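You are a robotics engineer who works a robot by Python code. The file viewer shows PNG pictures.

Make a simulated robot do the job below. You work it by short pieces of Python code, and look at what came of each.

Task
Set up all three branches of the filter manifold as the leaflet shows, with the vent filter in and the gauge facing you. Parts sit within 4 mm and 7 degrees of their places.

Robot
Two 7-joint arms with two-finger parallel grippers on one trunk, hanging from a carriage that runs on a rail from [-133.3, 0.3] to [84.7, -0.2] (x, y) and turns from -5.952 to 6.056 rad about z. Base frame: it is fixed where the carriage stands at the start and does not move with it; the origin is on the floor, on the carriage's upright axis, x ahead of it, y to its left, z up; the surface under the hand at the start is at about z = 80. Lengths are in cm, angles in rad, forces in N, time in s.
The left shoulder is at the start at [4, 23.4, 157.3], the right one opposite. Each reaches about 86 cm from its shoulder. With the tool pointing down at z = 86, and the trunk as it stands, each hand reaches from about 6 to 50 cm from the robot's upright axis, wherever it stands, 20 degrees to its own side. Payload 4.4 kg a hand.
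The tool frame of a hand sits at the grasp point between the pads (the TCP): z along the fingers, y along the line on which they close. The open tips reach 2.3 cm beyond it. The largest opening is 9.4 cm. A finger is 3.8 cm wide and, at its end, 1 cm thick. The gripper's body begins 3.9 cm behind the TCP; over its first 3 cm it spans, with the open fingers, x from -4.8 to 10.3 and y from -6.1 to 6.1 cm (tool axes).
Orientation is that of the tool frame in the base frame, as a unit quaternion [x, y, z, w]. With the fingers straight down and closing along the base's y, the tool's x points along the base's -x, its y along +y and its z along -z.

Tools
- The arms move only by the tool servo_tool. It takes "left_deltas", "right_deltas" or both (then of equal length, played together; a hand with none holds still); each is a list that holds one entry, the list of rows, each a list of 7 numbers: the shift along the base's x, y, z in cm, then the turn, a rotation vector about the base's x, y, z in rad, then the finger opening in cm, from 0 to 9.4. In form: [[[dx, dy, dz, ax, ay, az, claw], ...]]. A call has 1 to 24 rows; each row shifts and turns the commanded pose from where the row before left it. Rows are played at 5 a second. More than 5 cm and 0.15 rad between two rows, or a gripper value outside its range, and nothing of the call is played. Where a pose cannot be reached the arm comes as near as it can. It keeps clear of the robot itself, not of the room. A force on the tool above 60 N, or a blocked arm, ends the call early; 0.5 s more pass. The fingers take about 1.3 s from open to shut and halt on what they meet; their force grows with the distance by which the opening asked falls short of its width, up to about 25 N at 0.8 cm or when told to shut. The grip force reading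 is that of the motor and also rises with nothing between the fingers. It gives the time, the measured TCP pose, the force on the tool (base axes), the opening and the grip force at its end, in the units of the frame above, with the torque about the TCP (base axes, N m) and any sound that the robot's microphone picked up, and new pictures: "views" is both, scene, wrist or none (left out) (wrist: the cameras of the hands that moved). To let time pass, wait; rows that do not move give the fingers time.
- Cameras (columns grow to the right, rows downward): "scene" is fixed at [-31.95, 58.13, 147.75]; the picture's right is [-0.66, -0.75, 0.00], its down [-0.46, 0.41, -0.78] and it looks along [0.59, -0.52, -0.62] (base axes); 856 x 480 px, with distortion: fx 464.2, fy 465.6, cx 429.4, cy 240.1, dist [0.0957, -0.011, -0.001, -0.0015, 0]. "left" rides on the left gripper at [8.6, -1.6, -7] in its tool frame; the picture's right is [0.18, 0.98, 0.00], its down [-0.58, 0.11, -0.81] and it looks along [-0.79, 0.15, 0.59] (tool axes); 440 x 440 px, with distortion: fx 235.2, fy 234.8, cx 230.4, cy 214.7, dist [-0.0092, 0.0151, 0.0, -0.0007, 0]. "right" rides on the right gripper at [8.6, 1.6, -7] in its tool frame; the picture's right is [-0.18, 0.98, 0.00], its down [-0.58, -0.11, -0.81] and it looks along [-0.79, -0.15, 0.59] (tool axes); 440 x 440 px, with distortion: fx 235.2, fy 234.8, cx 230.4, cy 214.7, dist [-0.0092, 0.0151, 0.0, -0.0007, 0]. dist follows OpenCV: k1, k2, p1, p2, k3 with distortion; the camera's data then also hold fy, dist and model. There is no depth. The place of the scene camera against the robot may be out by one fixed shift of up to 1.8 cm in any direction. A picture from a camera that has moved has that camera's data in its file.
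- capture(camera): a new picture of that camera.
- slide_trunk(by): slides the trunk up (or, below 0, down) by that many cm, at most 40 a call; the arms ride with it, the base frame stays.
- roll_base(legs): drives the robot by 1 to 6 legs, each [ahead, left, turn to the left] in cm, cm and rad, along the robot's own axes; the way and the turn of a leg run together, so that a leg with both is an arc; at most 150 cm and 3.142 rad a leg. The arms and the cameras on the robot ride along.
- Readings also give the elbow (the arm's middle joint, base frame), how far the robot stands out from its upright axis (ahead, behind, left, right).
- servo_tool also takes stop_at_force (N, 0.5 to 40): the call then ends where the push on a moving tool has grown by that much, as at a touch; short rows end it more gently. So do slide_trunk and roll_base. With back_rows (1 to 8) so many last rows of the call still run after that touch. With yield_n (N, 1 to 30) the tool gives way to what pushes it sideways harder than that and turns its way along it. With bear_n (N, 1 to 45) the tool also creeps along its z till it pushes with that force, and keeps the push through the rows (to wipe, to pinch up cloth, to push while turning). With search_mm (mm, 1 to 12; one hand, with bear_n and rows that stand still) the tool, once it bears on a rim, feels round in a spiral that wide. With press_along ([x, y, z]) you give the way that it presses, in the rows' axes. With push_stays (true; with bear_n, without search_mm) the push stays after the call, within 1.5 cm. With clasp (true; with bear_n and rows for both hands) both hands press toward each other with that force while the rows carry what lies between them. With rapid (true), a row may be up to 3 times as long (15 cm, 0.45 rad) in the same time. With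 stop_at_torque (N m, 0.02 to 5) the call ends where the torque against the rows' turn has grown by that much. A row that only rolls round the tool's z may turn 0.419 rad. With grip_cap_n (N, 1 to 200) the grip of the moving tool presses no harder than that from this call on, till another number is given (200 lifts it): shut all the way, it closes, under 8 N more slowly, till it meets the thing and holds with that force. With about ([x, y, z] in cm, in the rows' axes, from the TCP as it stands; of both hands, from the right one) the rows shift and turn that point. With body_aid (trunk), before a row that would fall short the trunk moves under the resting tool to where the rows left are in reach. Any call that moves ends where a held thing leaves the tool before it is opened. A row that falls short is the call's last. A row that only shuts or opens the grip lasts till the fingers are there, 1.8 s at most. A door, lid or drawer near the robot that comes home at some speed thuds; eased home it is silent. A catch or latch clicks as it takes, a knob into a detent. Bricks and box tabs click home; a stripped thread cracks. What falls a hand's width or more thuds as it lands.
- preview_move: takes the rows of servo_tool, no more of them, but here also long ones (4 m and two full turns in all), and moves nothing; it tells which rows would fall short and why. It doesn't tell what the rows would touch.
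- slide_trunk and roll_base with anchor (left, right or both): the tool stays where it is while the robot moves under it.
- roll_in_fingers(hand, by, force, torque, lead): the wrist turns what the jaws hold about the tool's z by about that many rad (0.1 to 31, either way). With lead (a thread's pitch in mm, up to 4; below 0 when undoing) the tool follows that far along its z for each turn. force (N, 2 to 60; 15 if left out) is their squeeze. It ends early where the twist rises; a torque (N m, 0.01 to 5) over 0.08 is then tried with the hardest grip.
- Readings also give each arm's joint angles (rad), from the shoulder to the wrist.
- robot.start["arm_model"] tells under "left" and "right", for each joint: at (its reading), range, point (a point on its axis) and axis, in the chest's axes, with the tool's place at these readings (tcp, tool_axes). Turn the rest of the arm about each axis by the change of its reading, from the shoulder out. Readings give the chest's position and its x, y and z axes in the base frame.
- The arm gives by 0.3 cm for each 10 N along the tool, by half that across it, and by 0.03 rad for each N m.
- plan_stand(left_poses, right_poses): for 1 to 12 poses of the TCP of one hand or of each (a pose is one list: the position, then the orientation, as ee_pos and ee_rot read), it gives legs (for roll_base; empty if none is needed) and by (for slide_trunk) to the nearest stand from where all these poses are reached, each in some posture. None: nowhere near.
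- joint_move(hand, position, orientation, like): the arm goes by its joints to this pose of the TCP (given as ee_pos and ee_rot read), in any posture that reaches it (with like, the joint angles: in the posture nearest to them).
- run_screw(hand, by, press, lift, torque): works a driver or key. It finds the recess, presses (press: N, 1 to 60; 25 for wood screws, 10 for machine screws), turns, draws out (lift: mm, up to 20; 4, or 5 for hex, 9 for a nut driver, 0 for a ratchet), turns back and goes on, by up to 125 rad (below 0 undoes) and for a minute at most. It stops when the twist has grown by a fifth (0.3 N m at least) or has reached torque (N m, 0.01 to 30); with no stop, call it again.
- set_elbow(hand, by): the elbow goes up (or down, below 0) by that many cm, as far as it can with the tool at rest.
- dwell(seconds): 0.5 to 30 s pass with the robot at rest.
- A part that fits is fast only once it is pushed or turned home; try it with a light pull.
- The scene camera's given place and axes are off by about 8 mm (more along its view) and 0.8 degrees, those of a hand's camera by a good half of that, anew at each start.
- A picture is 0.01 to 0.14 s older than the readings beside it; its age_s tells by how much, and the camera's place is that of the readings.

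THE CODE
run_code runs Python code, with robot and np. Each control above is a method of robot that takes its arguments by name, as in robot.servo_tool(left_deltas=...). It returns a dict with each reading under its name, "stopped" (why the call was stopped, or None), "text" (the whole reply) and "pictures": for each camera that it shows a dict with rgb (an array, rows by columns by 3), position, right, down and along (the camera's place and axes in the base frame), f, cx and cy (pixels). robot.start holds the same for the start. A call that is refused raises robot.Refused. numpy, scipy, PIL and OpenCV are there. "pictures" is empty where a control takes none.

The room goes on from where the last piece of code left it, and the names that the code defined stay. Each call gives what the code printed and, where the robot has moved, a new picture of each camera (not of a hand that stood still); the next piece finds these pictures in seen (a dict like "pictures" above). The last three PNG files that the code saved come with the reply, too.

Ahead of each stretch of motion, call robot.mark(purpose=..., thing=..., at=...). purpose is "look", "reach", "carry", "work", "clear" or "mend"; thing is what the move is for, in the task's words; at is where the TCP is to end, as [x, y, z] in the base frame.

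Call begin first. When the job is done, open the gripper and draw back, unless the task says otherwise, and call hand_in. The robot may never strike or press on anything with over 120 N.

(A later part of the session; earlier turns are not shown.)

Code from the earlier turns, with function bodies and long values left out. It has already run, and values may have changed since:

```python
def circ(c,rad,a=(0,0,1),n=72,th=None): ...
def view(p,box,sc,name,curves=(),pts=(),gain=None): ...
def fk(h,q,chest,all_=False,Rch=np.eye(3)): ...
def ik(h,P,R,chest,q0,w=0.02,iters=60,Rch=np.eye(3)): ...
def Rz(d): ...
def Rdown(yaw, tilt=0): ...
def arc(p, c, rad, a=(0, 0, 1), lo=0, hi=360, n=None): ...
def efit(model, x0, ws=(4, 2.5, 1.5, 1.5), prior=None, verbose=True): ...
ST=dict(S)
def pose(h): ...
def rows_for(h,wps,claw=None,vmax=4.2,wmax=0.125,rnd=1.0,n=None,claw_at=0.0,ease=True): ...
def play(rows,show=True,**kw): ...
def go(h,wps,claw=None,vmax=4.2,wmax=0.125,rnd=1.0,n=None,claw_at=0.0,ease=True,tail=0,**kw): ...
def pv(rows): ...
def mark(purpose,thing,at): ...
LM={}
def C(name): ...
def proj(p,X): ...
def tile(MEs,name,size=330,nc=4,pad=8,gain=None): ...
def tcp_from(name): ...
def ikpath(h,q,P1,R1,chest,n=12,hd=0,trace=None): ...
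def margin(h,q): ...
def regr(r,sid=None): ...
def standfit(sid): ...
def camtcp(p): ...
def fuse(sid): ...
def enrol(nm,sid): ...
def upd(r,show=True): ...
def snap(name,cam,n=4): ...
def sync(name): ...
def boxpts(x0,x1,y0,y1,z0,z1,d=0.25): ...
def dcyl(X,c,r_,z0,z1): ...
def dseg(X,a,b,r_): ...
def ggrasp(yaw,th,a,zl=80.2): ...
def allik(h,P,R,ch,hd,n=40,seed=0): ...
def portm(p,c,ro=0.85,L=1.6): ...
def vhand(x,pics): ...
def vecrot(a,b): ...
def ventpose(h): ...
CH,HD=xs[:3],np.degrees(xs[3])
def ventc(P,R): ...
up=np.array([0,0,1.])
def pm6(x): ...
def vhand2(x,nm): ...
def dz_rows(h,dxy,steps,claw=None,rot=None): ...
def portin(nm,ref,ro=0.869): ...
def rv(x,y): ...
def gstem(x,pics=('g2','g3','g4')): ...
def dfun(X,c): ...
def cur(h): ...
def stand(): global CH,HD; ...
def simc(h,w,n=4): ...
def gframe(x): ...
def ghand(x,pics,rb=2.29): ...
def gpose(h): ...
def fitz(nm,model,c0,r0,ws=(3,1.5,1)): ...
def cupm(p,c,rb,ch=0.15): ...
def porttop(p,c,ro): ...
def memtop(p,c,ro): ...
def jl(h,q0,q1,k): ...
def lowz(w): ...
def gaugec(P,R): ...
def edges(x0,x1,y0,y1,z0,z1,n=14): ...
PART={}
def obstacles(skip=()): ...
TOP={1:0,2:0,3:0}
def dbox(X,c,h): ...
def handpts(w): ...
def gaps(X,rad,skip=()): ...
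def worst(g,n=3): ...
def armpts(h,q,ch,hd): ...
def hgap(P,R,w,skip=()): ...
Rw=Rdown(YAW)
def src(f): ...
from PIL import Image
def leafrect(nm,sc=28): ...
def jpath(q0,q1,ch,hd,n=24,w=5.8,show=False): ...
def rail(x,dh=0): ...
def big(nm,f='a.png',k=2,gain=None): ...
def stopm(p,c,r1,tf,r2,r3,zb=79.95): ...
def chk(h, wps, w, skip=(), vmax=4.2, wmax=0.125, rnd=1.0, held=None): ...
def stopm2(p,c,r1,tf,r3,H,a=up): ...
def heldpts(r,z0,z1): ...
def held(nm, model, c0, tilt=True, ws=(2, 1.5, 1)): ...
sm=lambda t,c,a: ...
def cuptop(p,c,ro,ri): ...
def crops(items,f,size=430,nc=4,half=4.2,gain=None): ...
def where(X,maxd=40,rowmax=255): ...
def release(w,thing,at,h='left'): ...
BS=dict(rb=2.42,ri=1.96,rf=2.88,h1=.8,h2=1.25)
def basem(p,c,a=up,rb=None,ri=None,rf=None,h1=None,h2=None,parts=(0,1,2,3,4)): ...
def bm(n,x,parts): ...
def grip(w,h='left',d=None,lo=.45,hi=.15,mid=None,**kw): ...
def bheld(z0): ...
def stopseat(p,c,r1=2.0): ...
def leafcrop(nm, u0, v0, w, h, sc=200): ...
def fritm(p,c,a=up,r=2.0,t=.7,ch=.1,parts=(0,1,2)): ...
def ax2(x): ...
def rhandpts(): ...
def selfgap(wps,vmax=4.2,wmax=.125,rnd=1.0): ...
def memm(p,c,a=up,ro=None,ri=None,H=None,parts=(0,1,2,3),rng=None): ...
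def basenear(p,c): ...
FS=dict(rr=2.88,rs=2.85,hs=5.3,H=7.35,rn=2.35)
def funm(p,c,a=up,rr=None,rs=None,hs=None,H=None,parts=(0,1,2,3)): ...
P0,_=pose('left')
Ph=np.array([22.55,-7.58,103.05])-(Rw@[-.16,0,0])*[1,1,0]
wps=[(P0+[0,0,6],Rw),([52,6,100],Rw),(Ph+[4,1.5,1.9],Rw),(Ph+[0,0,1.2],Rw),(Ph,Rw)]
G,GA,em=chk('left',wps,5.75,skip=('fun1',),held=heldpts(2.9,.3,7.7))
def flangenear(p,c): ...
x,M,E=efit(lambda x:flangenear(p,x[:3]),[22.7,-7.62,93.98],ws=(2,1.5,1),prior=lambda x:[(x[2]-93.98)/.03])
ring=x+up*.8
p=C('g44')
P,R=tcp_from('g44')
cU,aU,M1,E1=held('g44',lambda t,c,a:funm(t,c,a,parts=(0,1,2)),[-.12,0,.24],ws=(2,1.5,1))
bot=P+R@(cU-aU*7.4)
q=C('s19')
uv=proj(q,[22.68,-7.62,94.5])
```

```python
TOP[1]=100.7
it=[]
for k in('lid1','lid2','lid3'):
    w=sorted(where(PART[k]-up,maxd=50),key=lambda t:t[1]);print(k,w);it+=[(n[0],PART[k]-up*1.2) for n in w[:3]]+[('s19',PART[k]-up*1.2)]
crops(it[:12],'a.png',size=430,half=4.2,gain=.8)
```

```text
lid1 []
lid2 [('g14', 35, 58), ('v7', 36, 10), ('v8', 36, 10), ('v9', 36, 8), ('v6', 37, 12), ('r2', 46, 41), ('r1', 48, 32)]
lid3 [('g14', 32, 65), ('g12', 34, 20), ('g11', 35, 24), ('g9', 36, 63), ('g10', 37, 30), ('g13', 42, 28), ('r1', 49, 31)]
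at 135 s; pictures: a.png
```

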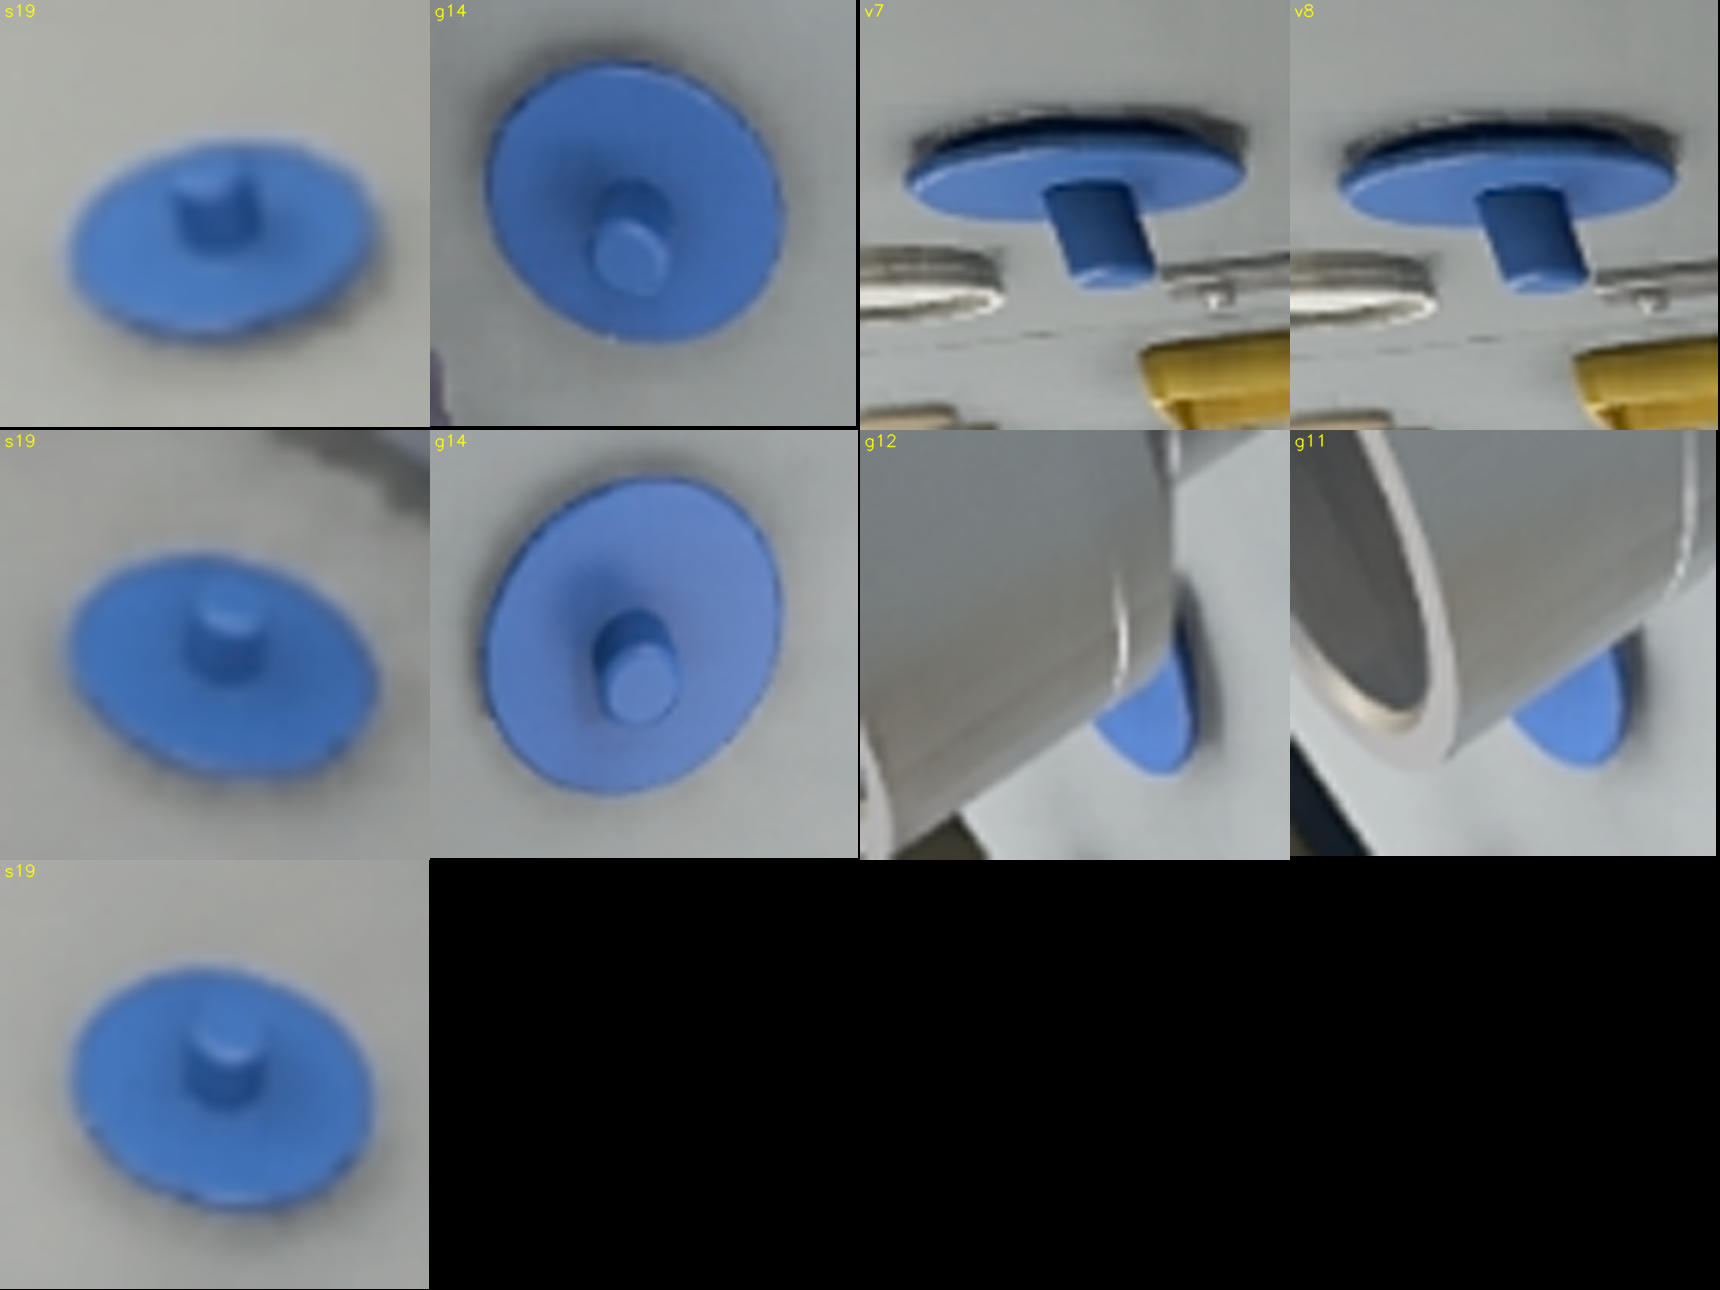

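```python
BLU=np.array([-1,0,1.])
LS=dict(rd=2.95,rk=.75,hk=1.6)
def lidm(p,c,a=up,rd=None,rk=None,hk=None,parts=(0,1,2)):
    # c = centre of the disc's top face
    rd=rd or LS['rd'];rk=rk or LS['rk'];hk=hk or LS['hk'];c=np.array(c)
    m=[(p,arc(p,c-a*.06,rd,a,75,285,n=40),dict(ch=BLU,pol=-1)),(p,arc(p,c+a*(hk-.1),rk,a,-60,60,n=10),dict(pol=-1)),(p,arc(p,c,rk,a,-60,60,n=10),dict(pol=1,minmag=2)),(p,arc(p,c-a*.25,rd,a,-70,70,n=24),dict(ch=BLU,pol=-1))]
    return [m[i] for i in parts]
ns=['g14','v7','s19'];PT={'g14':(0,1,2,3),'v7':(0,1,2),'s19':(0,1,2,3)}
x,M,E=efit(lambda x:sum([lidm(C(n),x[:3],up,*x[3:],parts=PT[n]) for n in ns],[]),np.r_[PART['lid2'][:2],80.8,2.95,.75,1.6],ws=(3,2,1.2,1));xl=x
k=np.cumsum([0]+[len(PT[n]) for n in ns]);ME=[(M[a:b],E[a:b]) for a,b in zip(k[:-1],k[1:])]
LS.update(rd=x[3],rk=x[4],hk=x[5])
for key,ns in(('lid1',['g43','s19']),('lid3',['g14','s19'])):
    x,M,E=efit(lambda x:sum([lidm(C(n),np.r_[x[:2],xl[2]],parts=(0,1,2,3)) for n in ns],[]),PART[key][:2],ws=(3,2,1.2,1));ME+=[(M[:4],E[:4]),(M[4:],E[4:])];print(key,x,PART[key]);PART[key]=np.r_[x[:2],xl[2]+xl[5]]
PART['lid2']=np.r_[xl[:2],xl[2]+xl[5]]
tile(ME,'a.png',size=420)
```

```text
fit [3.72, -1.639, 80.725, 2.89, 0.783, 1.566] | n,med px [(40, 0.12), (10, 0.19), (10, 0.05), (24, 0.08), (35, 0.22), (10, 0.37), (10, 0.18), (40, 0.25), (10, 0.3), (10, 0.24), (24, 0.1)]
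fit [48.077, 21.307] | n,med px [(29, 0.15), (10, 0.36), (10, 0.14), (24, 0.19), (40, 0.05), (10, 0.21), (10, 0.08), (24, 0.17)]
lid1 [48.08 21.31] [47.78 21.33 82.3 ]
fit [2.693, 10.417] | n,med px [(40, 0.31), (10, 0.43), (10, 0.1), (24, 0.12), (40, 0.22), (10, 0.3), (10, 0.14), (24, 0.16)]
lid3 [ 2.69 10.42] [ 2.55 10.68 82.3 ]
at 135 s; pictures: a.png
```

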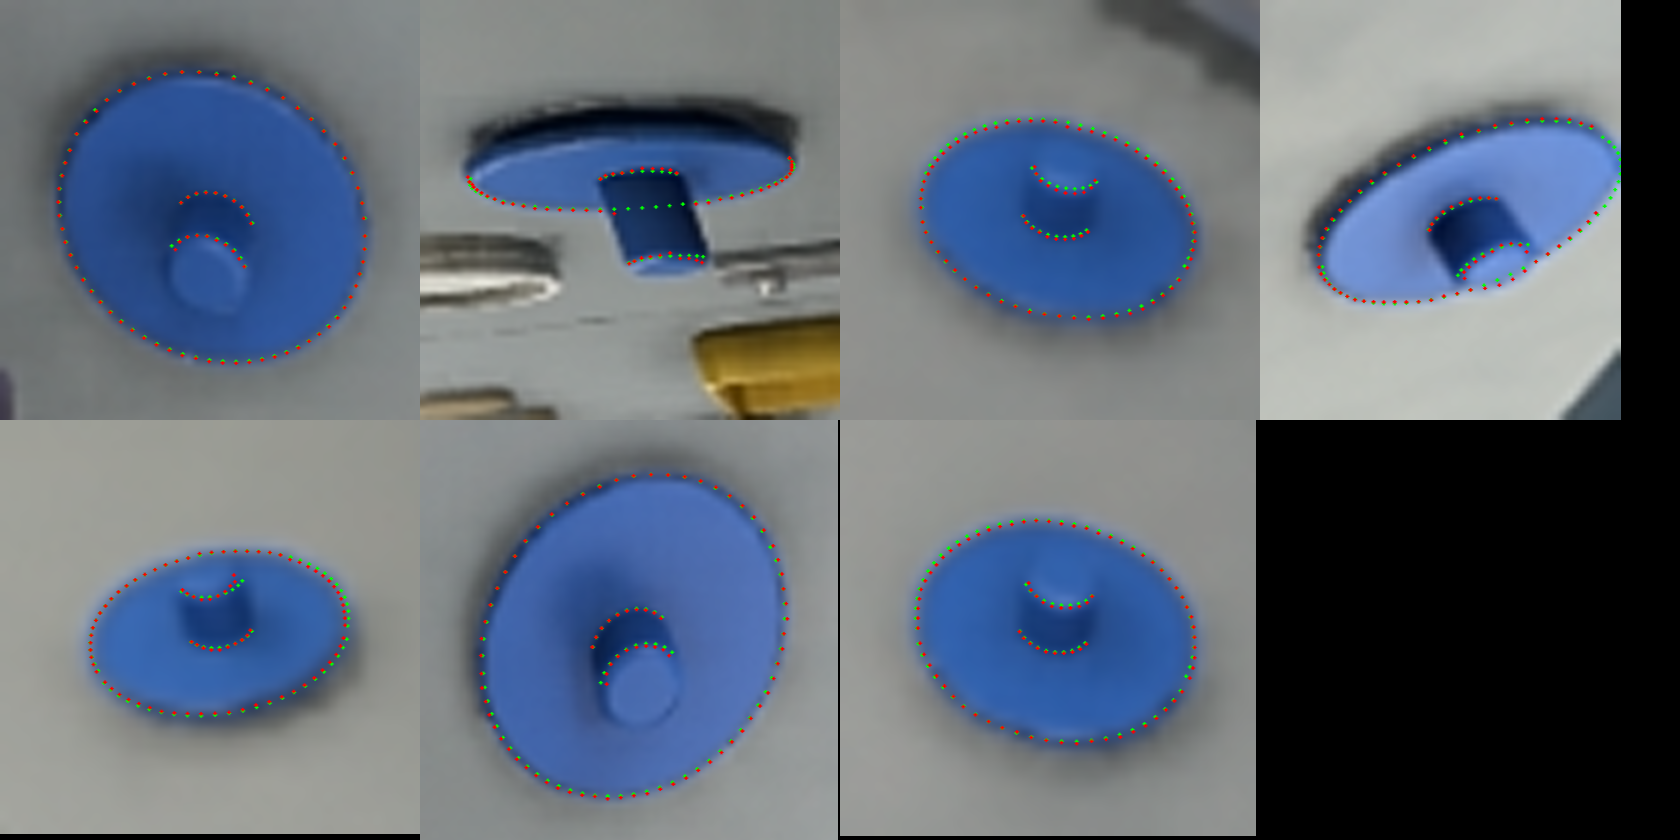

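```python
cur('left');P0,_=pose('left');Pg=np.r_[PART['lid1'][:2],83.4]
wps=[(P0+[0,0,4.2],Rw),(P0+[7,5,4.2],Rw),(Pg+[-2,-2,9],Rw),(Pg+[0,0,3.5],Rw),(Pg,Rw)]
G,GA,em=chk('left',wps,7.2,skip=('lid1',));G2,_,_=chk('left',wps,3.6,skip=('branch1',));print(selfgap(wps))
if pv({'left':rows_for('left',wps)}) and min(G.values())>.5:
    release(7.2,'funnel for branch 1',P0);snap('g45','left')
    mark('reach','lid for branch 1',Pg);r=go('left',wps,claw=3.6,claw_at=.35)
    snap('g46','left');big('g46');p=C('g46');P,R=tcp_from('g46');print(P)
    x,M,E=efit(lambda x:lidm(p,x[:3],parts=(0,1,2,3)),np.r_[PART['lid1'][:2],80.73],ws=(5,3,1.5,1));print('tool',R.T@(x-P));tile([(M,E)],'b.png',size=600,gain=.7)
```

```text
hand: branch1 0.5 venttop 7.4 cup1 8.2 vent 8.4 | arm: branch1 10.6 baseB 19.0 | q [-0.63  0.72 -0.49  1.42  0.37 -0.55  1.12] marg 0.25 err 0.00 rows 13
hand: lid1 0.2 lid1k 1.0 venttop 7.3 cup1 8.1 | arm: lid1k 11.5 lid1 12.9 | q [-0.63  0.72 -0.49  1.42  0.37 -0.55  1.12] marg 0.25 err 0.00 rows 13
[10.7  3.8 11.1]
preview: every row is in reach
t 139.5 stopped=None
 left pos [48.11, 21.31, 83.53] F [-0.1, 0.6, 0.3] T [-0.01, 0.0, 0.0] w 3.61 gf 0.0 q [-0.64, 0.71, -0.48, 1.43, 0.36, -0.56, 1.12] el [45.0, 36.0, 129.0]
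 left joints allow a turn about the tool's z of: [6.109, -3.316] chest [13.16, 0.02, 154.06]
[48.07 21.36 83.55]
fit [48.023, 21.4, 80.704] | n,med px [(14, 0.1), (10, 0.48), (10, 0.04), (19, 0.14)]
tool [0.06 0.01 2.84]
at 139 s; pictures: scene, left, a.png, b.png
```

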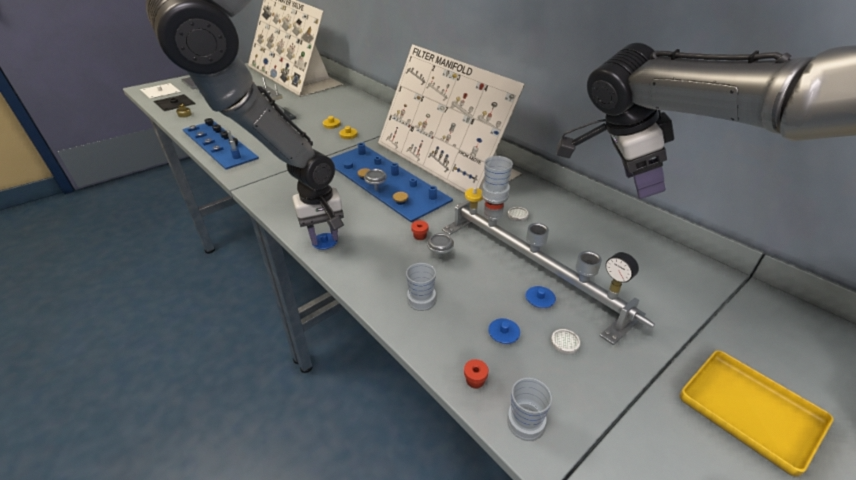

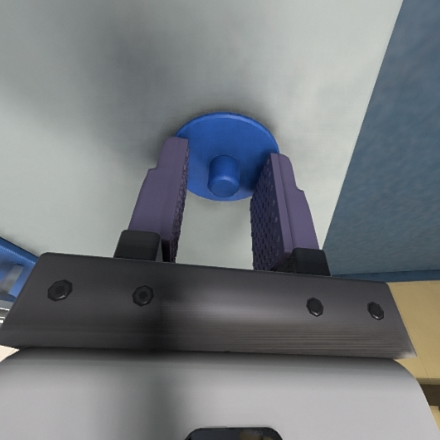

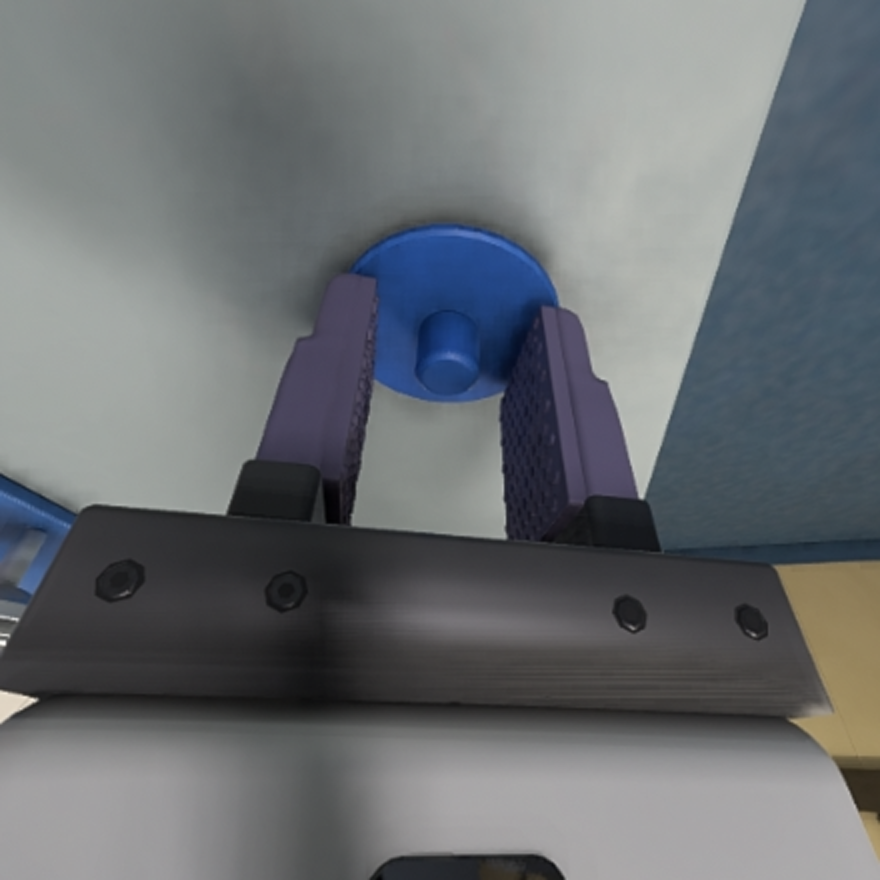

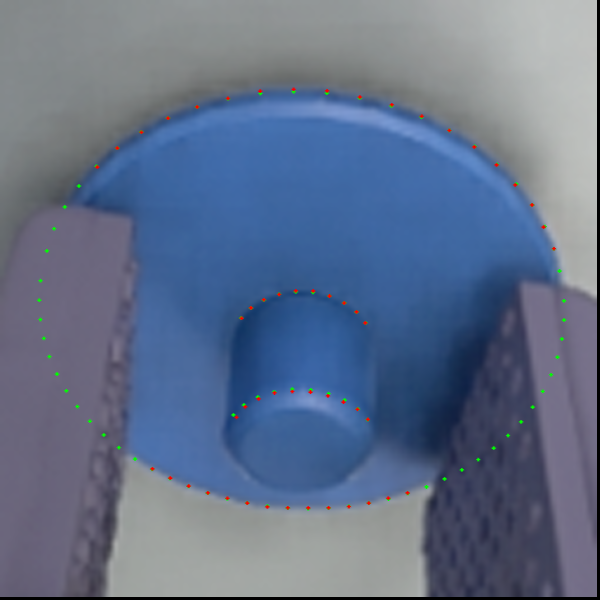

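```python
p5=C('g45');xu,Mu,Eu=efit(lambda x:funm(p5,x[:3],parts=(0,1,2)),[22.65,-7.55,100.68],ws=(3,2,1.2,1));FUN1=xu
sync('g46');P0,_=pose('left');d=np.array([0,0,-.2]);Ph=np.array([22.62,-7.60,104.65])
wps=[(P0+[0,0,5],Rw),([37,9,102],Rw),(Ph+[2.5,3,1.8],Rw),(Ph+[0,0,1.2],Rw),(Ph,Rw)]
G,GA,em=chk('left',wps,1.6,skip=('lid1',),held=heldpts(2.9,2.6,3.4));print(selfgap(wps))
if pv({'left':rows_for('left',wps)}) and min(G.values())>.4:
    mark('reach','lid for branch 1',P0+d)
    if grip(1.58,d=d):
        snap('g47','left');PART.pop('lid1')
        cL,aL,M1,E1=held('g47',lambda t,c,a:lidm(t,c,a,parts=(0,2,3)),[.06,0,2.64],ws=(3,2,1.2,1))
        if abs(aL[0])<.04:
            mark('carry','lid for branch 1',Ph);cur('left');r=go('left',wps)
            snap('g48','left');big('g48');print(cur('left'))
```

```text
fit [22.641, -7.513, 100.642] | n,med px [(24, 0.34), (24, 0.38), (27, 0.14)]
hand: branch1 0.5 venttop 9.5 cup1 10.8 vent 10.8 | arm: branch1 14.4 baseB 19.2 | q [-0.51  0.12 -0.79  2.13 -0.27 -1.68  1.34] marg 0.22 err 0.00 rows 12
[12.   4.1 11. ]
preview: every row is in reach
t 140.3 stopped=None
 left pos [48.1, 21.17, 83.44] F [0.0, -0.1, 0.4] T [0.02, -0.01, 0.03] w 1.48 gf 25.2 q [-0.63, 0.71, -0.48, 1.42, 0.37, -0.56, 1.12] el [45.0, 36.0, 129.0]
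 left joints allow a turn about the tool's z of: [6.109, -3.316] chest [13.15, 0.01, 154.06]
grip ok True
fit [0.047, -0.004, 2.644, 0.001, 0.002] | n,med px [(13, 0.13), (6, 0.04), (24, 0.18)]
t 143.6 stopped=None
 left pos [22.67, -7.76, 104.65] F [0.2, -0.4, 0.2] T [0.01, 0.0, 0.02] w 1.47 gf 25.6 q [-0.51, 0.12, -0.78, 2.13, -0.27, -1.68, 1.34] el [27.0, 25.0, 120.0]
 left joints allow a turn about the tool's z of: [6.283, -0.873] chest [13.14, -0.02, 154.03]
(array([ 22.58,  -7.69, 104.6 ]), array([[-0.94,  0.34, -0.  ],
       [ 0.34,  0.94, -0.  ],
       [ 0.  , -0.  , -1.  ]]))
at 144 s; pictures: scene, left, a.png
```

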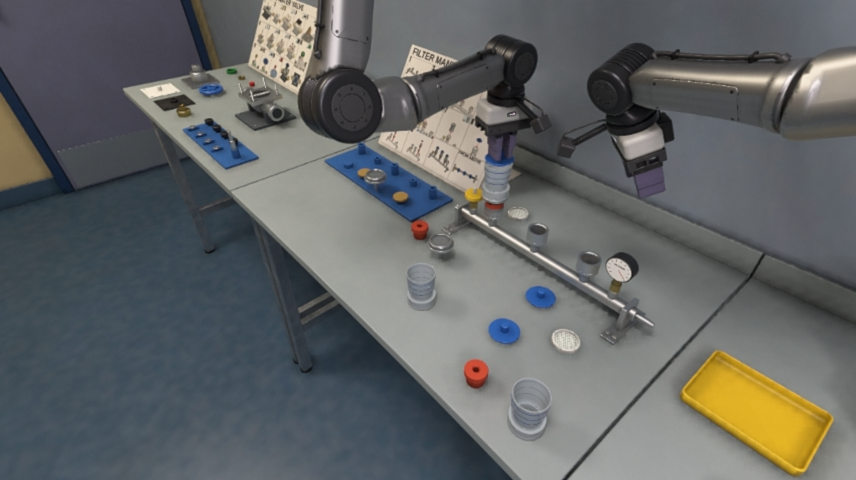

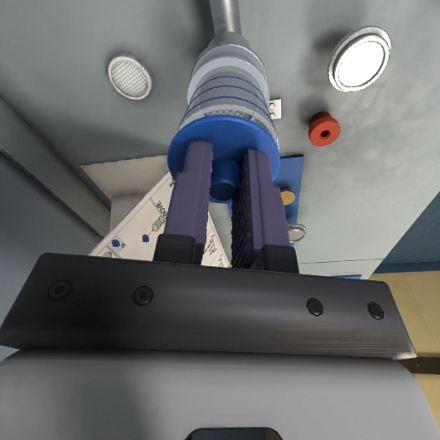

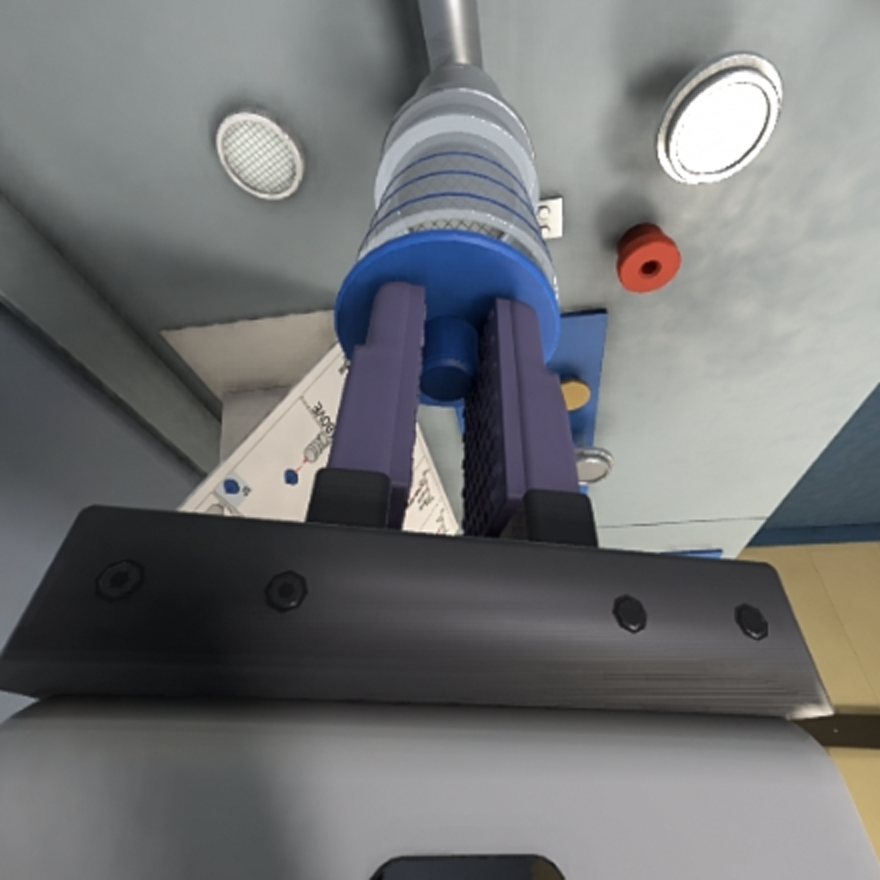

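```python
p=C('g48');P,R=tcp_from('g48');print(P)
cL,aL,M1,E1=held('g48',lambda t,c,a:lidm(t,c,a,parts=(0,2,3)),[.05,0,2.64],ws=(2,1.2,1),tilt=False)
def funnear(p,c,a=up): return [(p,arc(p,c,FS['rr'],a,-62,62,n=26),dict(pol=-1)),(p,arc(p,c-a*FS['hs'],FS['rs'],a,-85,85,n=30),dict(pol=-1))]
x,M,E=efit(lambda x:funnear(p,x[:3],ax2(x[3:])),np.r_[FUN1,0,0],ws=(2,1.5,1),prior=lambda x:[(x[2]-100.64)/.04,x[3]/.01,x[4]/.01])
bot=P+R@(cL-aL*.75);print('spigot bottom',bot,'d',x[:2]-bot[:2]);dL=x[:2]-bot[:2]
tile([(M1,E1),(M,E)],'a.png',size=640,pad=12)
```

```text
[ 22.6   -7.69 104.59]
fit [0.072, -0.003, 2.632, -0.0, 0.0] | n,med px [(13, 0.21), (4, 0.14), (24, 0.2)]
fit [22.639, -7.564, 100.647, 0.001, 0.001] | n,med px [(25, 0.15), (30, 0.1)]
spigot bottom [ 22.52  -7.68 101.2 ] d [0.12 0.11]
at 144 s; pictures: a.png
```

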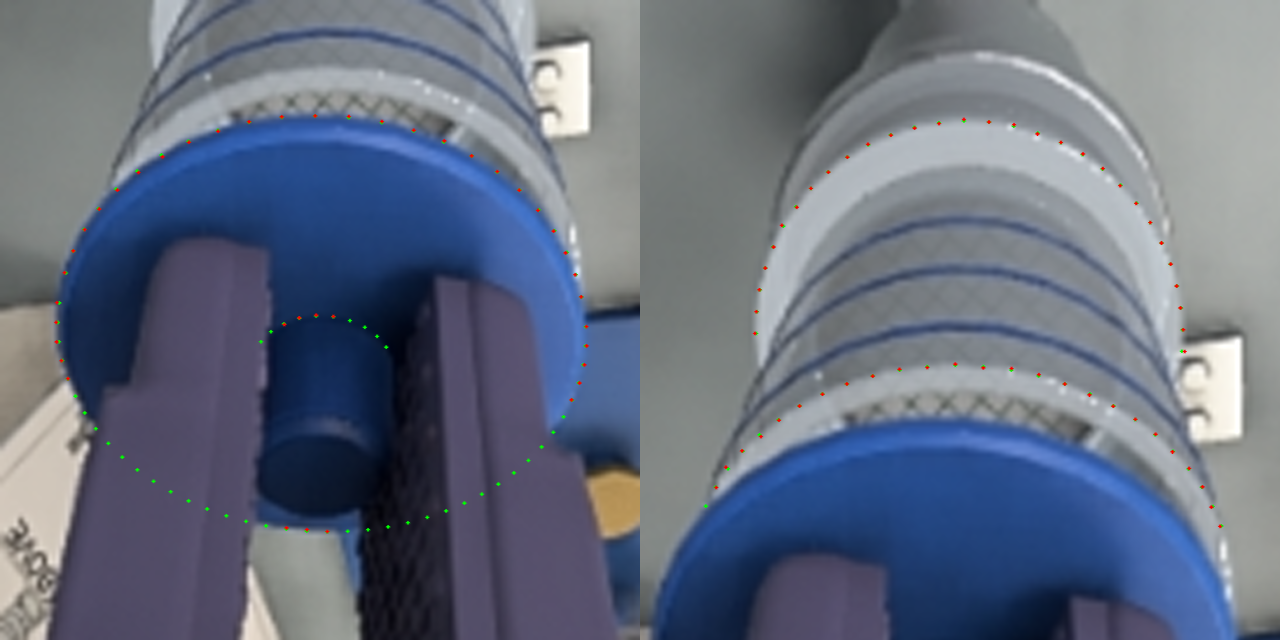

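```python
mark('carry','lid for branch 1',[22.7,-7.58,103.55])
r=play(dz_rows('left',(0.11,0.10),[.12,.22,.2,.16,.14,.12,.1,.1,.1,.1]),stop_at_force=7)
snap('g49','left');p=C('g49');P,R=tcp_from('g49');print(P)
cL,aL,M1,E1=held('g49',lambda t,c,a:lidm(t,c,a,parts=(0,2,3)),[.06,0,2.64],ws=(2,1.2,1));print('disc top',P+R@cL,np.degrees(R@aL)[:2])
snap('s20','scene');q=C('s20');uv=proj(q,[22.68,-7.62,100])
Image.fromarray(np.hstack([view(p,(162,45,292,175),6,None),view(q,(round(uv[0])-26,round(uv[1])-26,round(uv[0])+26,round(uv[1])+26),15,None)])).save('a.png')
```

```text
t 146.1 stopped=stopped in row 10 (left hand): the force on the tool changed by as much as was asked; the commanded pose now lies on the row's line, as far along as the tool got
 left pos [22.66, -7.68, 103.61] F [-0.4, 0.4, 0.1] T [-0.01, 0.01, 0.01] w 1.47 gf 24.9 q [-0.51, 0.12, -0.78, 2.11, -0.27, -1.65, 1.34] el [27.0, 25.0, 120.0]
 left joints allow a turn about the tool's z of: [6.283, -0.873]
 stopped in row 10 (left hand): the force on the tool changed by as much as was asked; the commanded pose now lies on the row's line, as far along as the tool got chest [13.14, -0.01, 154.02]
[ 22.7   -7.57 103.73]
fit [0.079, 0.0, 2.615, -0.0, 0.001] | n,med px [(13, 0.23), (4, 0.09), (24, 0.19)]
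disc top [ 22.63  -7.55 101.11] [0.12 0.19]
at 146 s; pictures: scene, left, a.png
```

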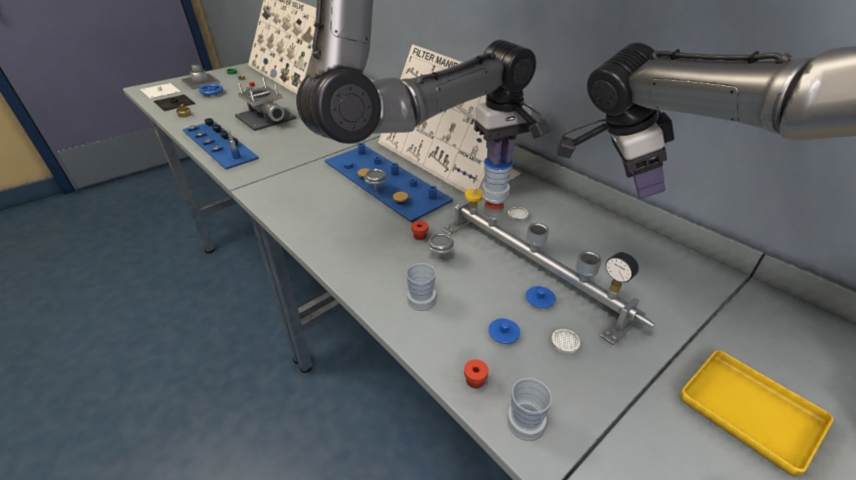

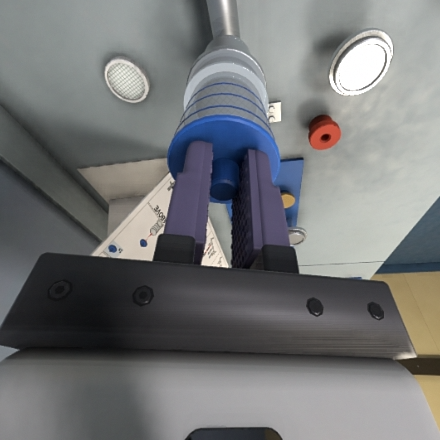

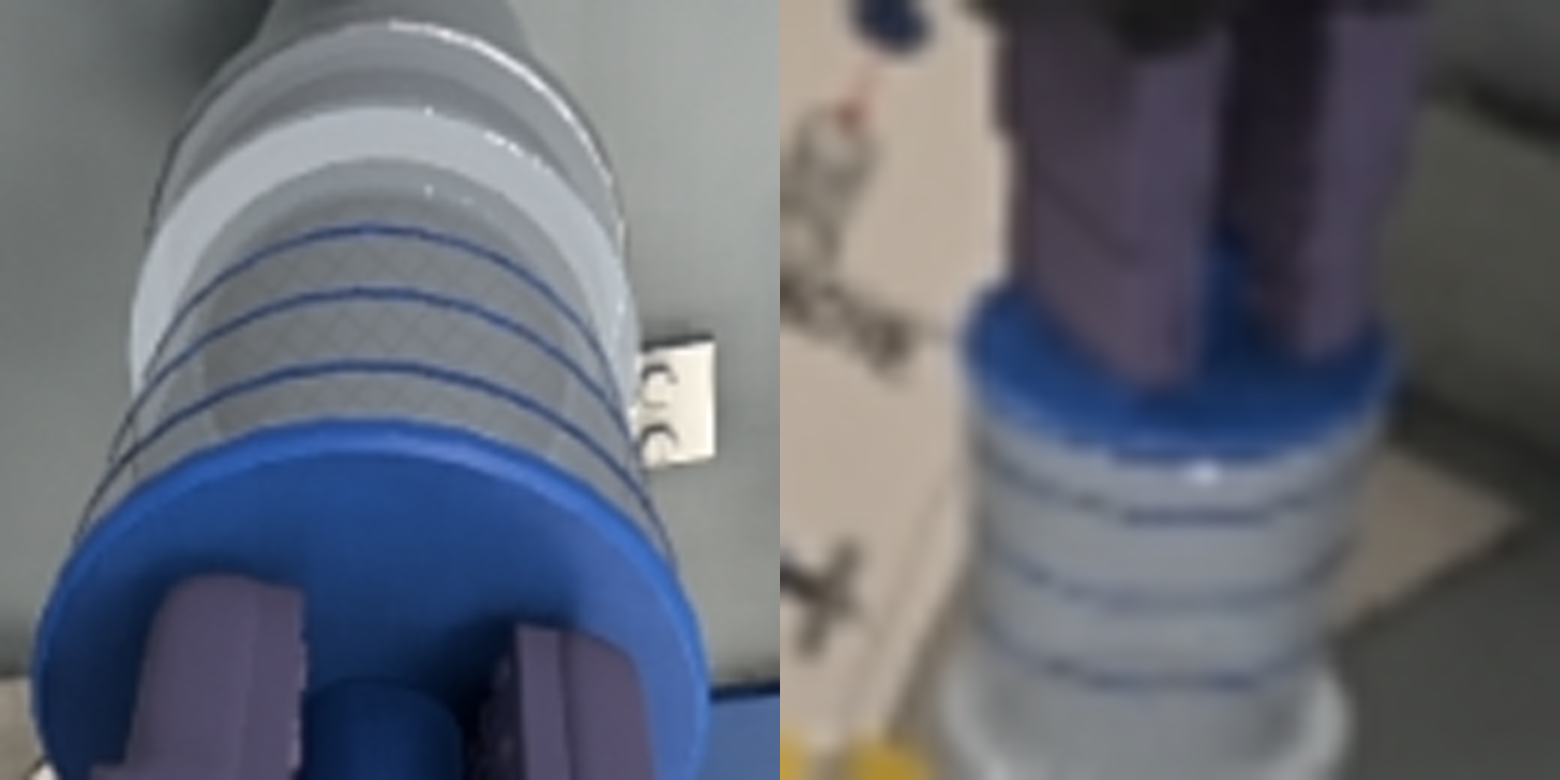

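```python
x,M,E=efit(lambda x:funnear(p,x[:3])[1:],FUN1,ws=(2,1.5,1),prior=lambda x:[(x[0]-22.64)/.03]);print('lid top above rim',(P+R@cL)-x)
TOP[1]=101.0
_ob=obstacles
def obstacles(skip=()):
    O=_ob(skip)
    for i in(1,2,3):
        if TOP[i]>100.9 and 'branch%d'%i not in skip: O['knob%d'%i]=(LM['cup%d'%i],.8,100,102.65)
    return O
PART['stop2']=np.array([35.3,3.15,83.2]);PART['stop3']=np.array([-1.0,21.85,83.2])
def posecheck(P,R,xc,hd,w,skip,q0=None,zc=154.1):
    ch=np.array([xc,0,zc]);q=np.array(ST['left_joint angles']) if q0 is None else q0
    q,e,er,el=ikpath('left',q,np.array(P)+[0,0,12],R,ch,6,hd);q,e,er,el=ikpath('left',q,np.array(P,float),R,ch,3,hd)
    X,rad=armpts('left',q,ch,hd);return 'q %s e %.1f m %.2f | hand %s | arm %s'%(np.round(q,2),e,margin('left',q)[0],worst(hgap(P,R,w,skip),2),worst(gaps(X,rad,skip),2))
for xc in(1,4,7):
    print('xc',xc)
    for k,z,w in(('stop2',84.6,5.8),('baseB',86.3,8.6),('fritB',84.4,5.8),('mem1',82.6,6.4),('fun2',87.6,8),('lid2',83.4,3.6)):
        print('  ',k,posecheck(np.r_[PART[k][:2],z],Rw,xc,-55.3,w,(k,)))
    for z in(92.9,106): print('   cup2',posecheck(np.r_[LM['cup2'][:2],z],Rw,xc,-55.3,4,('cup2',)))
```

```text
fit [22.682, -7.58, 100.694] | n,med px [(30, 0.1)]
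lid top above rim [-0.06  0.03  0.42]
xc 1
   stop2 q [-0.4   0.47 -0.41  1.52  0.28 -0.97  1.03] e 0.0 m 0.76 | hand brackets 4.0 base3 4.6 | arm branch1 7.8 vent 8.9
   baseB q [-0.03  0.55 -0.23  1.1   0.63 -1.02  0.55] e 0.0 m 0.95 | hand fritC 3.9 post2 3.9 | arm post2 14.9 fritB 15.0
   fritB q [ 0.29  0.49 -0.24  0.56  0.71 -0.89  0.23] e 0.0 m 0.52 | hand post2 3.0 baseB 3.1 | arm baseB 10.0 post2 12.6
   mem1 q [ 0.01  0.01 -0.55  1.09  0.02 -1.09  1.15] e 0.0 m 0.42 | hand branch1 4.2 cup1 5.1 | arm knob1 -1.0 branch1 -1.0
   fun2 q [-0.76  0.53 -0.6   1.71 -0.12 -0.82  1.47] e 0.0 m 0.39 | hand base3 6.4 lid3 11.1 | arm branch1 15.7 base3 16.0
   lid2 q [-0.46  0.05 -0.81  1.34 -0.35 -1.    1.58] e 0.0 m 0.46 | hand cup3 -0.0 neck3 1.1 | arm cup3 4.9 gauge 5.1
   cup2 q [-0.45  0.12 -0.74  1.75 -0.22 -1.35  1.38] e 0.0 m 0.52 | hand cup2 0.1 neck2 3.7 | arm branch1 6.3 knob1 7.1
   cup2 q [-0.67 -0.07 -0.62  2.17 -0.42 -1.62  1.07] e 0.0 m 0.33 | hand branch1 7.0 knob1 8.7 | arm knob1 16.7 branch1 17.2
xc 4
   stop2 q [-0.42  0.45 -0.45  1.54  0.22 -0.97  1.09] e 0.0 m 0.73 | hand brackets 4.0 base3 4.6 | arm branch1 7.8 vent 8.9
   baseB q [-0.1   0.54 -0.25  1.2   0.59 -1.03  0.62] e 0.0 m 0.94 | hand fritC 3.9 post2 3.9 | arm post2 14.9 fritB 15.0
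   fritB q [ 0.16  0.5  -0.25  0.77  0.67 -0.94  0.37] e 0.0 m 0.73 | hand post2 3.0 baseB 3.1 | arm baseB 10.0 post2 12.6
   mem1 q [-0.01 -0.02 -0.58  1.09 -0.02 -1.09  1.2 ] e 0.0 m 0.39 | hand branch1 4.2 cup1 5.1 | arm branch1 -0.9 knob1 -0.8
   fun2 q [-0.77  0.49 -0.64  1.7  -0.2  -0.83  1.53] e 0.0 m 0.38 | hand base3 6.4 lid3 11.1 | arm branch1 15.7 base3 16.0
   lid2 q [-0.47  0.01 -0.85  1.29 -0.41 -0.99  1.64] e 0.0 m 0.41 | hand cup3 -0.0 neck3 1.1 | arm cup3 4.9 gauge 5.1
   cup2 q [-0.46  0.08 -0.78  1.72 -0.27 -1.34  1.43] e 0.0 m 0.48 | hand cup2 0.1 neck2 3.7 | arm branch1 6.3 knob1 7.1
   cup2 q [-0.65 -0.04 -0.72  2.14 -0.44 -1.63  1.18] e 0.0 m 0.36 | hand branch1 7.0 knob1 8.7 | arm knob1 16.7 branch1 17.2
xc 7
   stop2 q [-0.45  0.42 -0.48  1.56  0.15 -0.98  1.15] e 0.0 m 0.71 | hand brackets 4.0 base3 4.6 | arm branch1 7.8 vent 8.9
   baseB q [-0.15  0.53 -0.26  1.28  0.54 -1.04  0.7 ] e 0.0 m 0.93 | hand fritC 3.9 post2 3.9 | arm post2 14.9 fritB 15.0
   fritB q [ 0.07  0.5  -0.26  0.92  0.63 -0.96  0.47] e 0.0 m 0.88 | hand post2 3.0 baseB 3.1 | arm baseB 10.0 post2 12.6
   mem1 q [-0.03 -0.05 -0.61  1.09 -0.06 -1.09  1.25] e 0.0 m 0.35 | hand branch1 4.2 cup1 5.1 | arm branch1 -0.7 knob1 -0.5
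   fun2 q [-0.78  0.46 -0.68  1.68 -0.27 -0.84  1.58] e 0.0 m 0.37 | hand base3 6.4 lid3 11.1 | arm branch1 15.7 base3 16.0
   lid2 q [-0.47 -0.04 -0.88  1.22 -0.46 -0.98  1.7 ] e 0.0 m 0.36 | hand cup3 -0.0 neck3 1.1 | arm cup3 4.9 gauge 5.1
   cup2 q [-0.47  0.04 -0.83  1.68 -0.32 -1.33  1.47] e 0.0 m 0.44 | hand cup2 0.1 neck2 3.7 | arm branch1 6.3 knob1 7.1
   cup2 q [-0.63 -0.03 -0.82  2.1  -0.47 -1.64  1.28] e 0.0 m 0.37 | hand branch1 7.0 knob1 8.7 | arm knob1 16.7 branch1 17.2
at 146 s; pictures: none, as the robot has not moved
```

```python
TOP[2]=100.7
for yaw in range(-120,41,10):
    g={}
    for dz in(0,3,7,12):
        for k,v in hgap(np.r_[PART['lid2'][:2],83.35+dz],Rdown(yaw),3.4,('lid2',)).items(): g[k]=min(g.get(k,99),v)
    print('lid2',yaw,worst(g,3))
TOP[2]=94.3
qn=np.array(ST['left_joint angles']);stand();Pn,Rn=pose('left')
def simpath(q,ch,hd,wps,skip,w,n=3,hand=False):
    tr=[];G={}
    for P,R in wps: q,e,er,el=ikpath('left',q,np.array(P,float),R,ch,n,hd,tr)
    for t in tr:
        X,rad=armpts('left',t[0],ch,hd)
        for k,v in gaps(X,rad,skip).items(): G[k]=min(G.get(k,99),v)
    return q,G,min(margin('left',t[0])[0] for t in tr),max(t[1] for t in tr),el
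c2=LM['cup2'][:2];m1=PART['mem1'][:2]
for xc,hd in((3,-55),(3,-65),(3,-75),(8,-65),(8,-75),(8,-85),(13,-55),(13,-65),(13,-75),(13,-85)):
    ch=np.array([xc,0,154.1]);o=[]
    for yaw in(-20,-45):
        q,*_=simpath(qn,ch,hd,[(np.r_[c2,97],Rw)],(),6)
        q,G,mg,e,el=simpath(q,ch,hd,[([14,-19,98],Rdown(yaw)),(np.r_[m1,92],Rdown(yaw)),(np.r_[m1,82.6],Rdown(yaw))],('mem1',),6.4)
        o.append('%s m %.2f e %.1f el %s'%(worst(G,1),mg,e,np.round(el)))
    print(xc,hd,' || '.join(o))
TOP[2]=0
```

```text
lid2 -120 cup3 0.7 branch2 0.8 tube 1.6
lid2 -110 branch2 0.4 cup3 0.5 cup2 1.3
lid2 -100 branch2 0.3 cup3 0.7 cup2 1.2
lid2 -90 branch2 0.6 cup3 1.0 cup2 1.5
lid2 -80 cup3 0.2 neck3 1.3 branch2 1.4
lid2 -70 cup3 -0.2 neck3 0.9 branch2 1.1
lid2 -60 cup3 0.0 branch2 1.0 neck3 1.1
lid2 -50 cup3 0.3 branch2 1.2 tube 1.3
lid2 -40 cup3 0.5 tube 1.2 branch2 1.4
lid2 -30 cup3 0.3 tube 1.1 branch2 1.2
lid2 -20 cup3 -0.0 branch2 1.0 neck3 1.1
lid2 -10 cup3 -0.2 neck3 0.9 branch2 1.1
lid2 0 cup3 0.3 gauge 1.1 branch2 1.3
lid2 10 gauge -0.8 branch2 0.6 cup3 0.7
lid2 20 gauge -1.1 cup3 -0.2 branch2 0.3
lid2 30 gauge -0.9 cup3 -0.6 branch2 0.4
lid2 40 cup3 -0.6 gauge 0.6 branch2 0.8
3 -55 knob1 -0.9 m 0.35 e 0.0 el [ 24.   7. 117.] || branch1 -0.6 m 0.42 e 0.0 el [ 27.   7. 117.]
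3 -65 branch1 -0.7 m 0.39 e 0.0 el [ 27.   7. 117.] || branch1 -0.3 m 0.43 e 0.0 el [ 29.   7. 117.]
3 -75 branch1 -0.3 m 0.43 e 0.0 el [ 29.   7. 117.] || branch1 0.3 m 0.44 e 0.0 el [ 32.   6. 117.]
8 -65 branch1 -0.4 m 0.31 e 0.0 el [ 29.   7. 117.] || branch1 0.0 m 0.40 e 0.0 el [ 32.   6. 117.]
8 -75 branch1 -0.0 m 0.34 e 0.0 el [ 31.   6. 117.] || branch1 0.6 m 0.42 e 0.0 el [ 34.   6. 117.]
8 -85 branch1 0.6 m 0.36 e 0.0 el [ 33.   5. 117.] || branch1 1.3 m 0.42 e 0.0 el [ 37.   4. 117.]
13 -55 branch1 -0.2 m 0.21 e 0.0 el [ 29.   6. 117.] || branch1 0.1 m 0.28 e 0.0 el [ 31.   6. 117.]
13 -65 branch1 0.0 m 0.23 e 0.0 el [ 31.   6. 117.] || branch1 0.4 m 0.31 e 0.0 el [ 34.   6. 117.]
13 -75 branch1 0.4 m 0.25 e 0.0 el [ 33.   6. 117.] || branch1 1.0 m 0.33 e 0.0 el [ 36.   5. 117.]
13 -85 branch1 0.9 m 0.27 e 0.0 el [ 35.   5. 117.] || branch1 1.6 m 0.33 e 0.0 el [ 38.   4. 117.]
at 146 s; pictures: none, as the robot has not moved
```

```python
def swivel(q,ch,hd,dz,sg=+1):
    # null-space motion that takes the elbow towards +x (sg=+1) until it has risen by dz
    q=np.array(q,float);P,R,pts,_=fk('left',q,ch,True,Rz(hd));z0=pts[3][2];out=[]
    for it in range(200):
        p_,R_,pts,axs=fk('left',q,ch,True,Rz(hd));J=np.vstack([np.cross(axs,p_-pts).T/30,axs.T]);n=np.linalg.svd(J)[2][-1]
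        e1=fk('left',q+.01*n,ch,True,Rz(hd))[2][3]-pts[3]
        if it==0: n=n*np.sign(e1[0])*sg
        elif n@npv<0: n=-n
        npv=n;q,e,er,el=ik('left',P,R,ch,q+.03*n,Rch=Rz(hd))
        if el[2]-z0>=dz or e>.1: break
    return q,el
TOP[2]=94.3
for xc,hd in((3,-55),(7,-55),(7,-65)):
    ch=np.array([xc,0,154.1])
    for dz in(1,2,4,6):
        q,*_=simpath(qn,ch,hd,[(np.r_[c2,99],Rw)],(),6);q,el0=swivel(q,ch,hd,dz)
        q,G,mg,e,el=simpath(q,ch,hd,[([14,-19,98],Rw),(np.r_[m1,92],Rw),(np.r_[m1,82.6],Rw)],('mem1',),6.4)
        print(xc,hd,'dz',dz,'el0',np.round(el0),worst(G,2),'m %.2f'%mg,np.round(el),np.round(q,2))
print(np.linalg.norm(fk('left',qn,CH,True,Rz(HD))[2][5]-Pn))
TOP[2]=100.7
for yaw in(-70,-80,-90,-100,-110):
  o=[]
  for tl in(-8,-12,-16):
    R_=Rdown(yaw,tl);Pq=np.r_[PART['lid2'][:2],80.73+.25+1.9*np.sin(np.radians(-tl))]-R_[:,2]*2.3;g={}
    for dz in(0,3,7,12):
        for k,v in hgap(Pq+[0,0,dz],R_,3.4,('lid2',)).items(): g[k]=min(g.get(k,99),v)
    o.append(worst(g,2))
  print(yaw,' || '.join(o))
TOP[2]=0
```

```text
3 -55 dz 1 el0 [ 41.   3. 121.] branch1 3.3 knob1 4.9 m 0.56 [ 40.  -2. 122.] [ 0.55  0.22 -1.8   1.09  0.66 -0.86  1.96]
3 -55 dz 2 el0 [ 42.   0. 122.] branch1 3.6 knob1 5.4 m 0.47 [ 40.  -4. 123.] [ 0.6   0.2  -1.92  1.09  0.71 -0.82  2.03]
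3 -55 dz 4 el0 [ 42.  -4. 124.] branch1 4.0 knob1 6.0 m 0.33 [ 40.  -6. 124.] [ 0.69  0.17 -2.1   1.09  0.8  -0.74  2.14]
3 -55 dz 6 el0 [ 41.  -8. 126.] branch1 4.2 knob1 6.4 m 0.20 [ 40.  -9. 126.] [ 0.76  0.12 -2.27  1.09  0.87 -0.67  2.24]
7 -55 dz 1 el0 [ 42.  -3. 122.] branch1 3.9 knob1 5.9 m 0.39 [ 42.  -5. 122.] [ 0.6   0.14 -1.98  1.08  0.7  -0.83  2.13]
7 -55 dz 2 el0 [ 42.  -5. 123.] branch1 4.1 knob1 6.2 m 0.31 [ 42.  -6. 123.] [ 0.65  0.11 -2.08  1.08  0.74 -0.8   2.19]
7 -55 dz 4 el0 [ 42.  -9. 125.] branch1 4.3 knob1 6.5 m 0.18 [ 42.  -9. 125.] [ 0.72  0.07 -2.24  1.08  0.82 -0.73  2.29]
7 -55 dz 6 el0 [ 41. -12. 126.] branch1 4.3 knob1 6.5 m 0.09 [ 41. -10. 125.] [ 0.76  0.03 -2.35  1.08  0.87 -0.67  2.36]
7 -65 dz 1 el0 [ 43. -10. 122.] branch1 4.3 knob1 6.5 m 0.17 [ 44. -10. 124.] [ 0.65  0.23 -2.08  1.19  0.67 -0.78  2.39]
7 -65 dz 2 el0 [ 42. -12. 123.] branch1 4.3 knob1 6.5 m 0.10 [ 44. -12. 124.] [ 0.69  0.21 -2.16  1.19  0.7  -0.75  2.45]
7 -65 dz 4 el0 [ 42. -12. 124.] branch1 4.3 knob1 6.5 m 0.08 [ 44. -12. 124.] [ 0.7   0.2  -2.18  1.19  0.71 -0.74  2.47]
7 -65 dz 6 el0 [ 42. -12. 124.] branch1 4.3 knob1 6.5 m 0.08 [ 44. -12. 124.] [ 0.7   0.2  -2.18  1.19  0.71 -0.74  2.47]
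16.34899273566345
-70 cup3 0.4 neck3 1.7 || cup3 0.8 neck3 2.1 || cup3 1.2 tube 2.2
-80 cup3 1.1 branch2 2.1 || cup3 1.5 branch2 2.5 || cup3 2.0 tube 2.6
-90 branch2 1.4 cup3 1.7 || branch2 1.9 cup3 2.0 || branch2 2.3 cup3 2.4
-100 branch2 0.9 cup3 1.4 || branch2 1.2 cup3 1.9 || branch2 1.6 cup3 2.3
-110 branch2 0.6 cup3 1.5 || branch2 0.8 cup2 1.7 || branch2 1.1 cup2 2.0
at 146 s; pictures: none, as the robot has not moved
```

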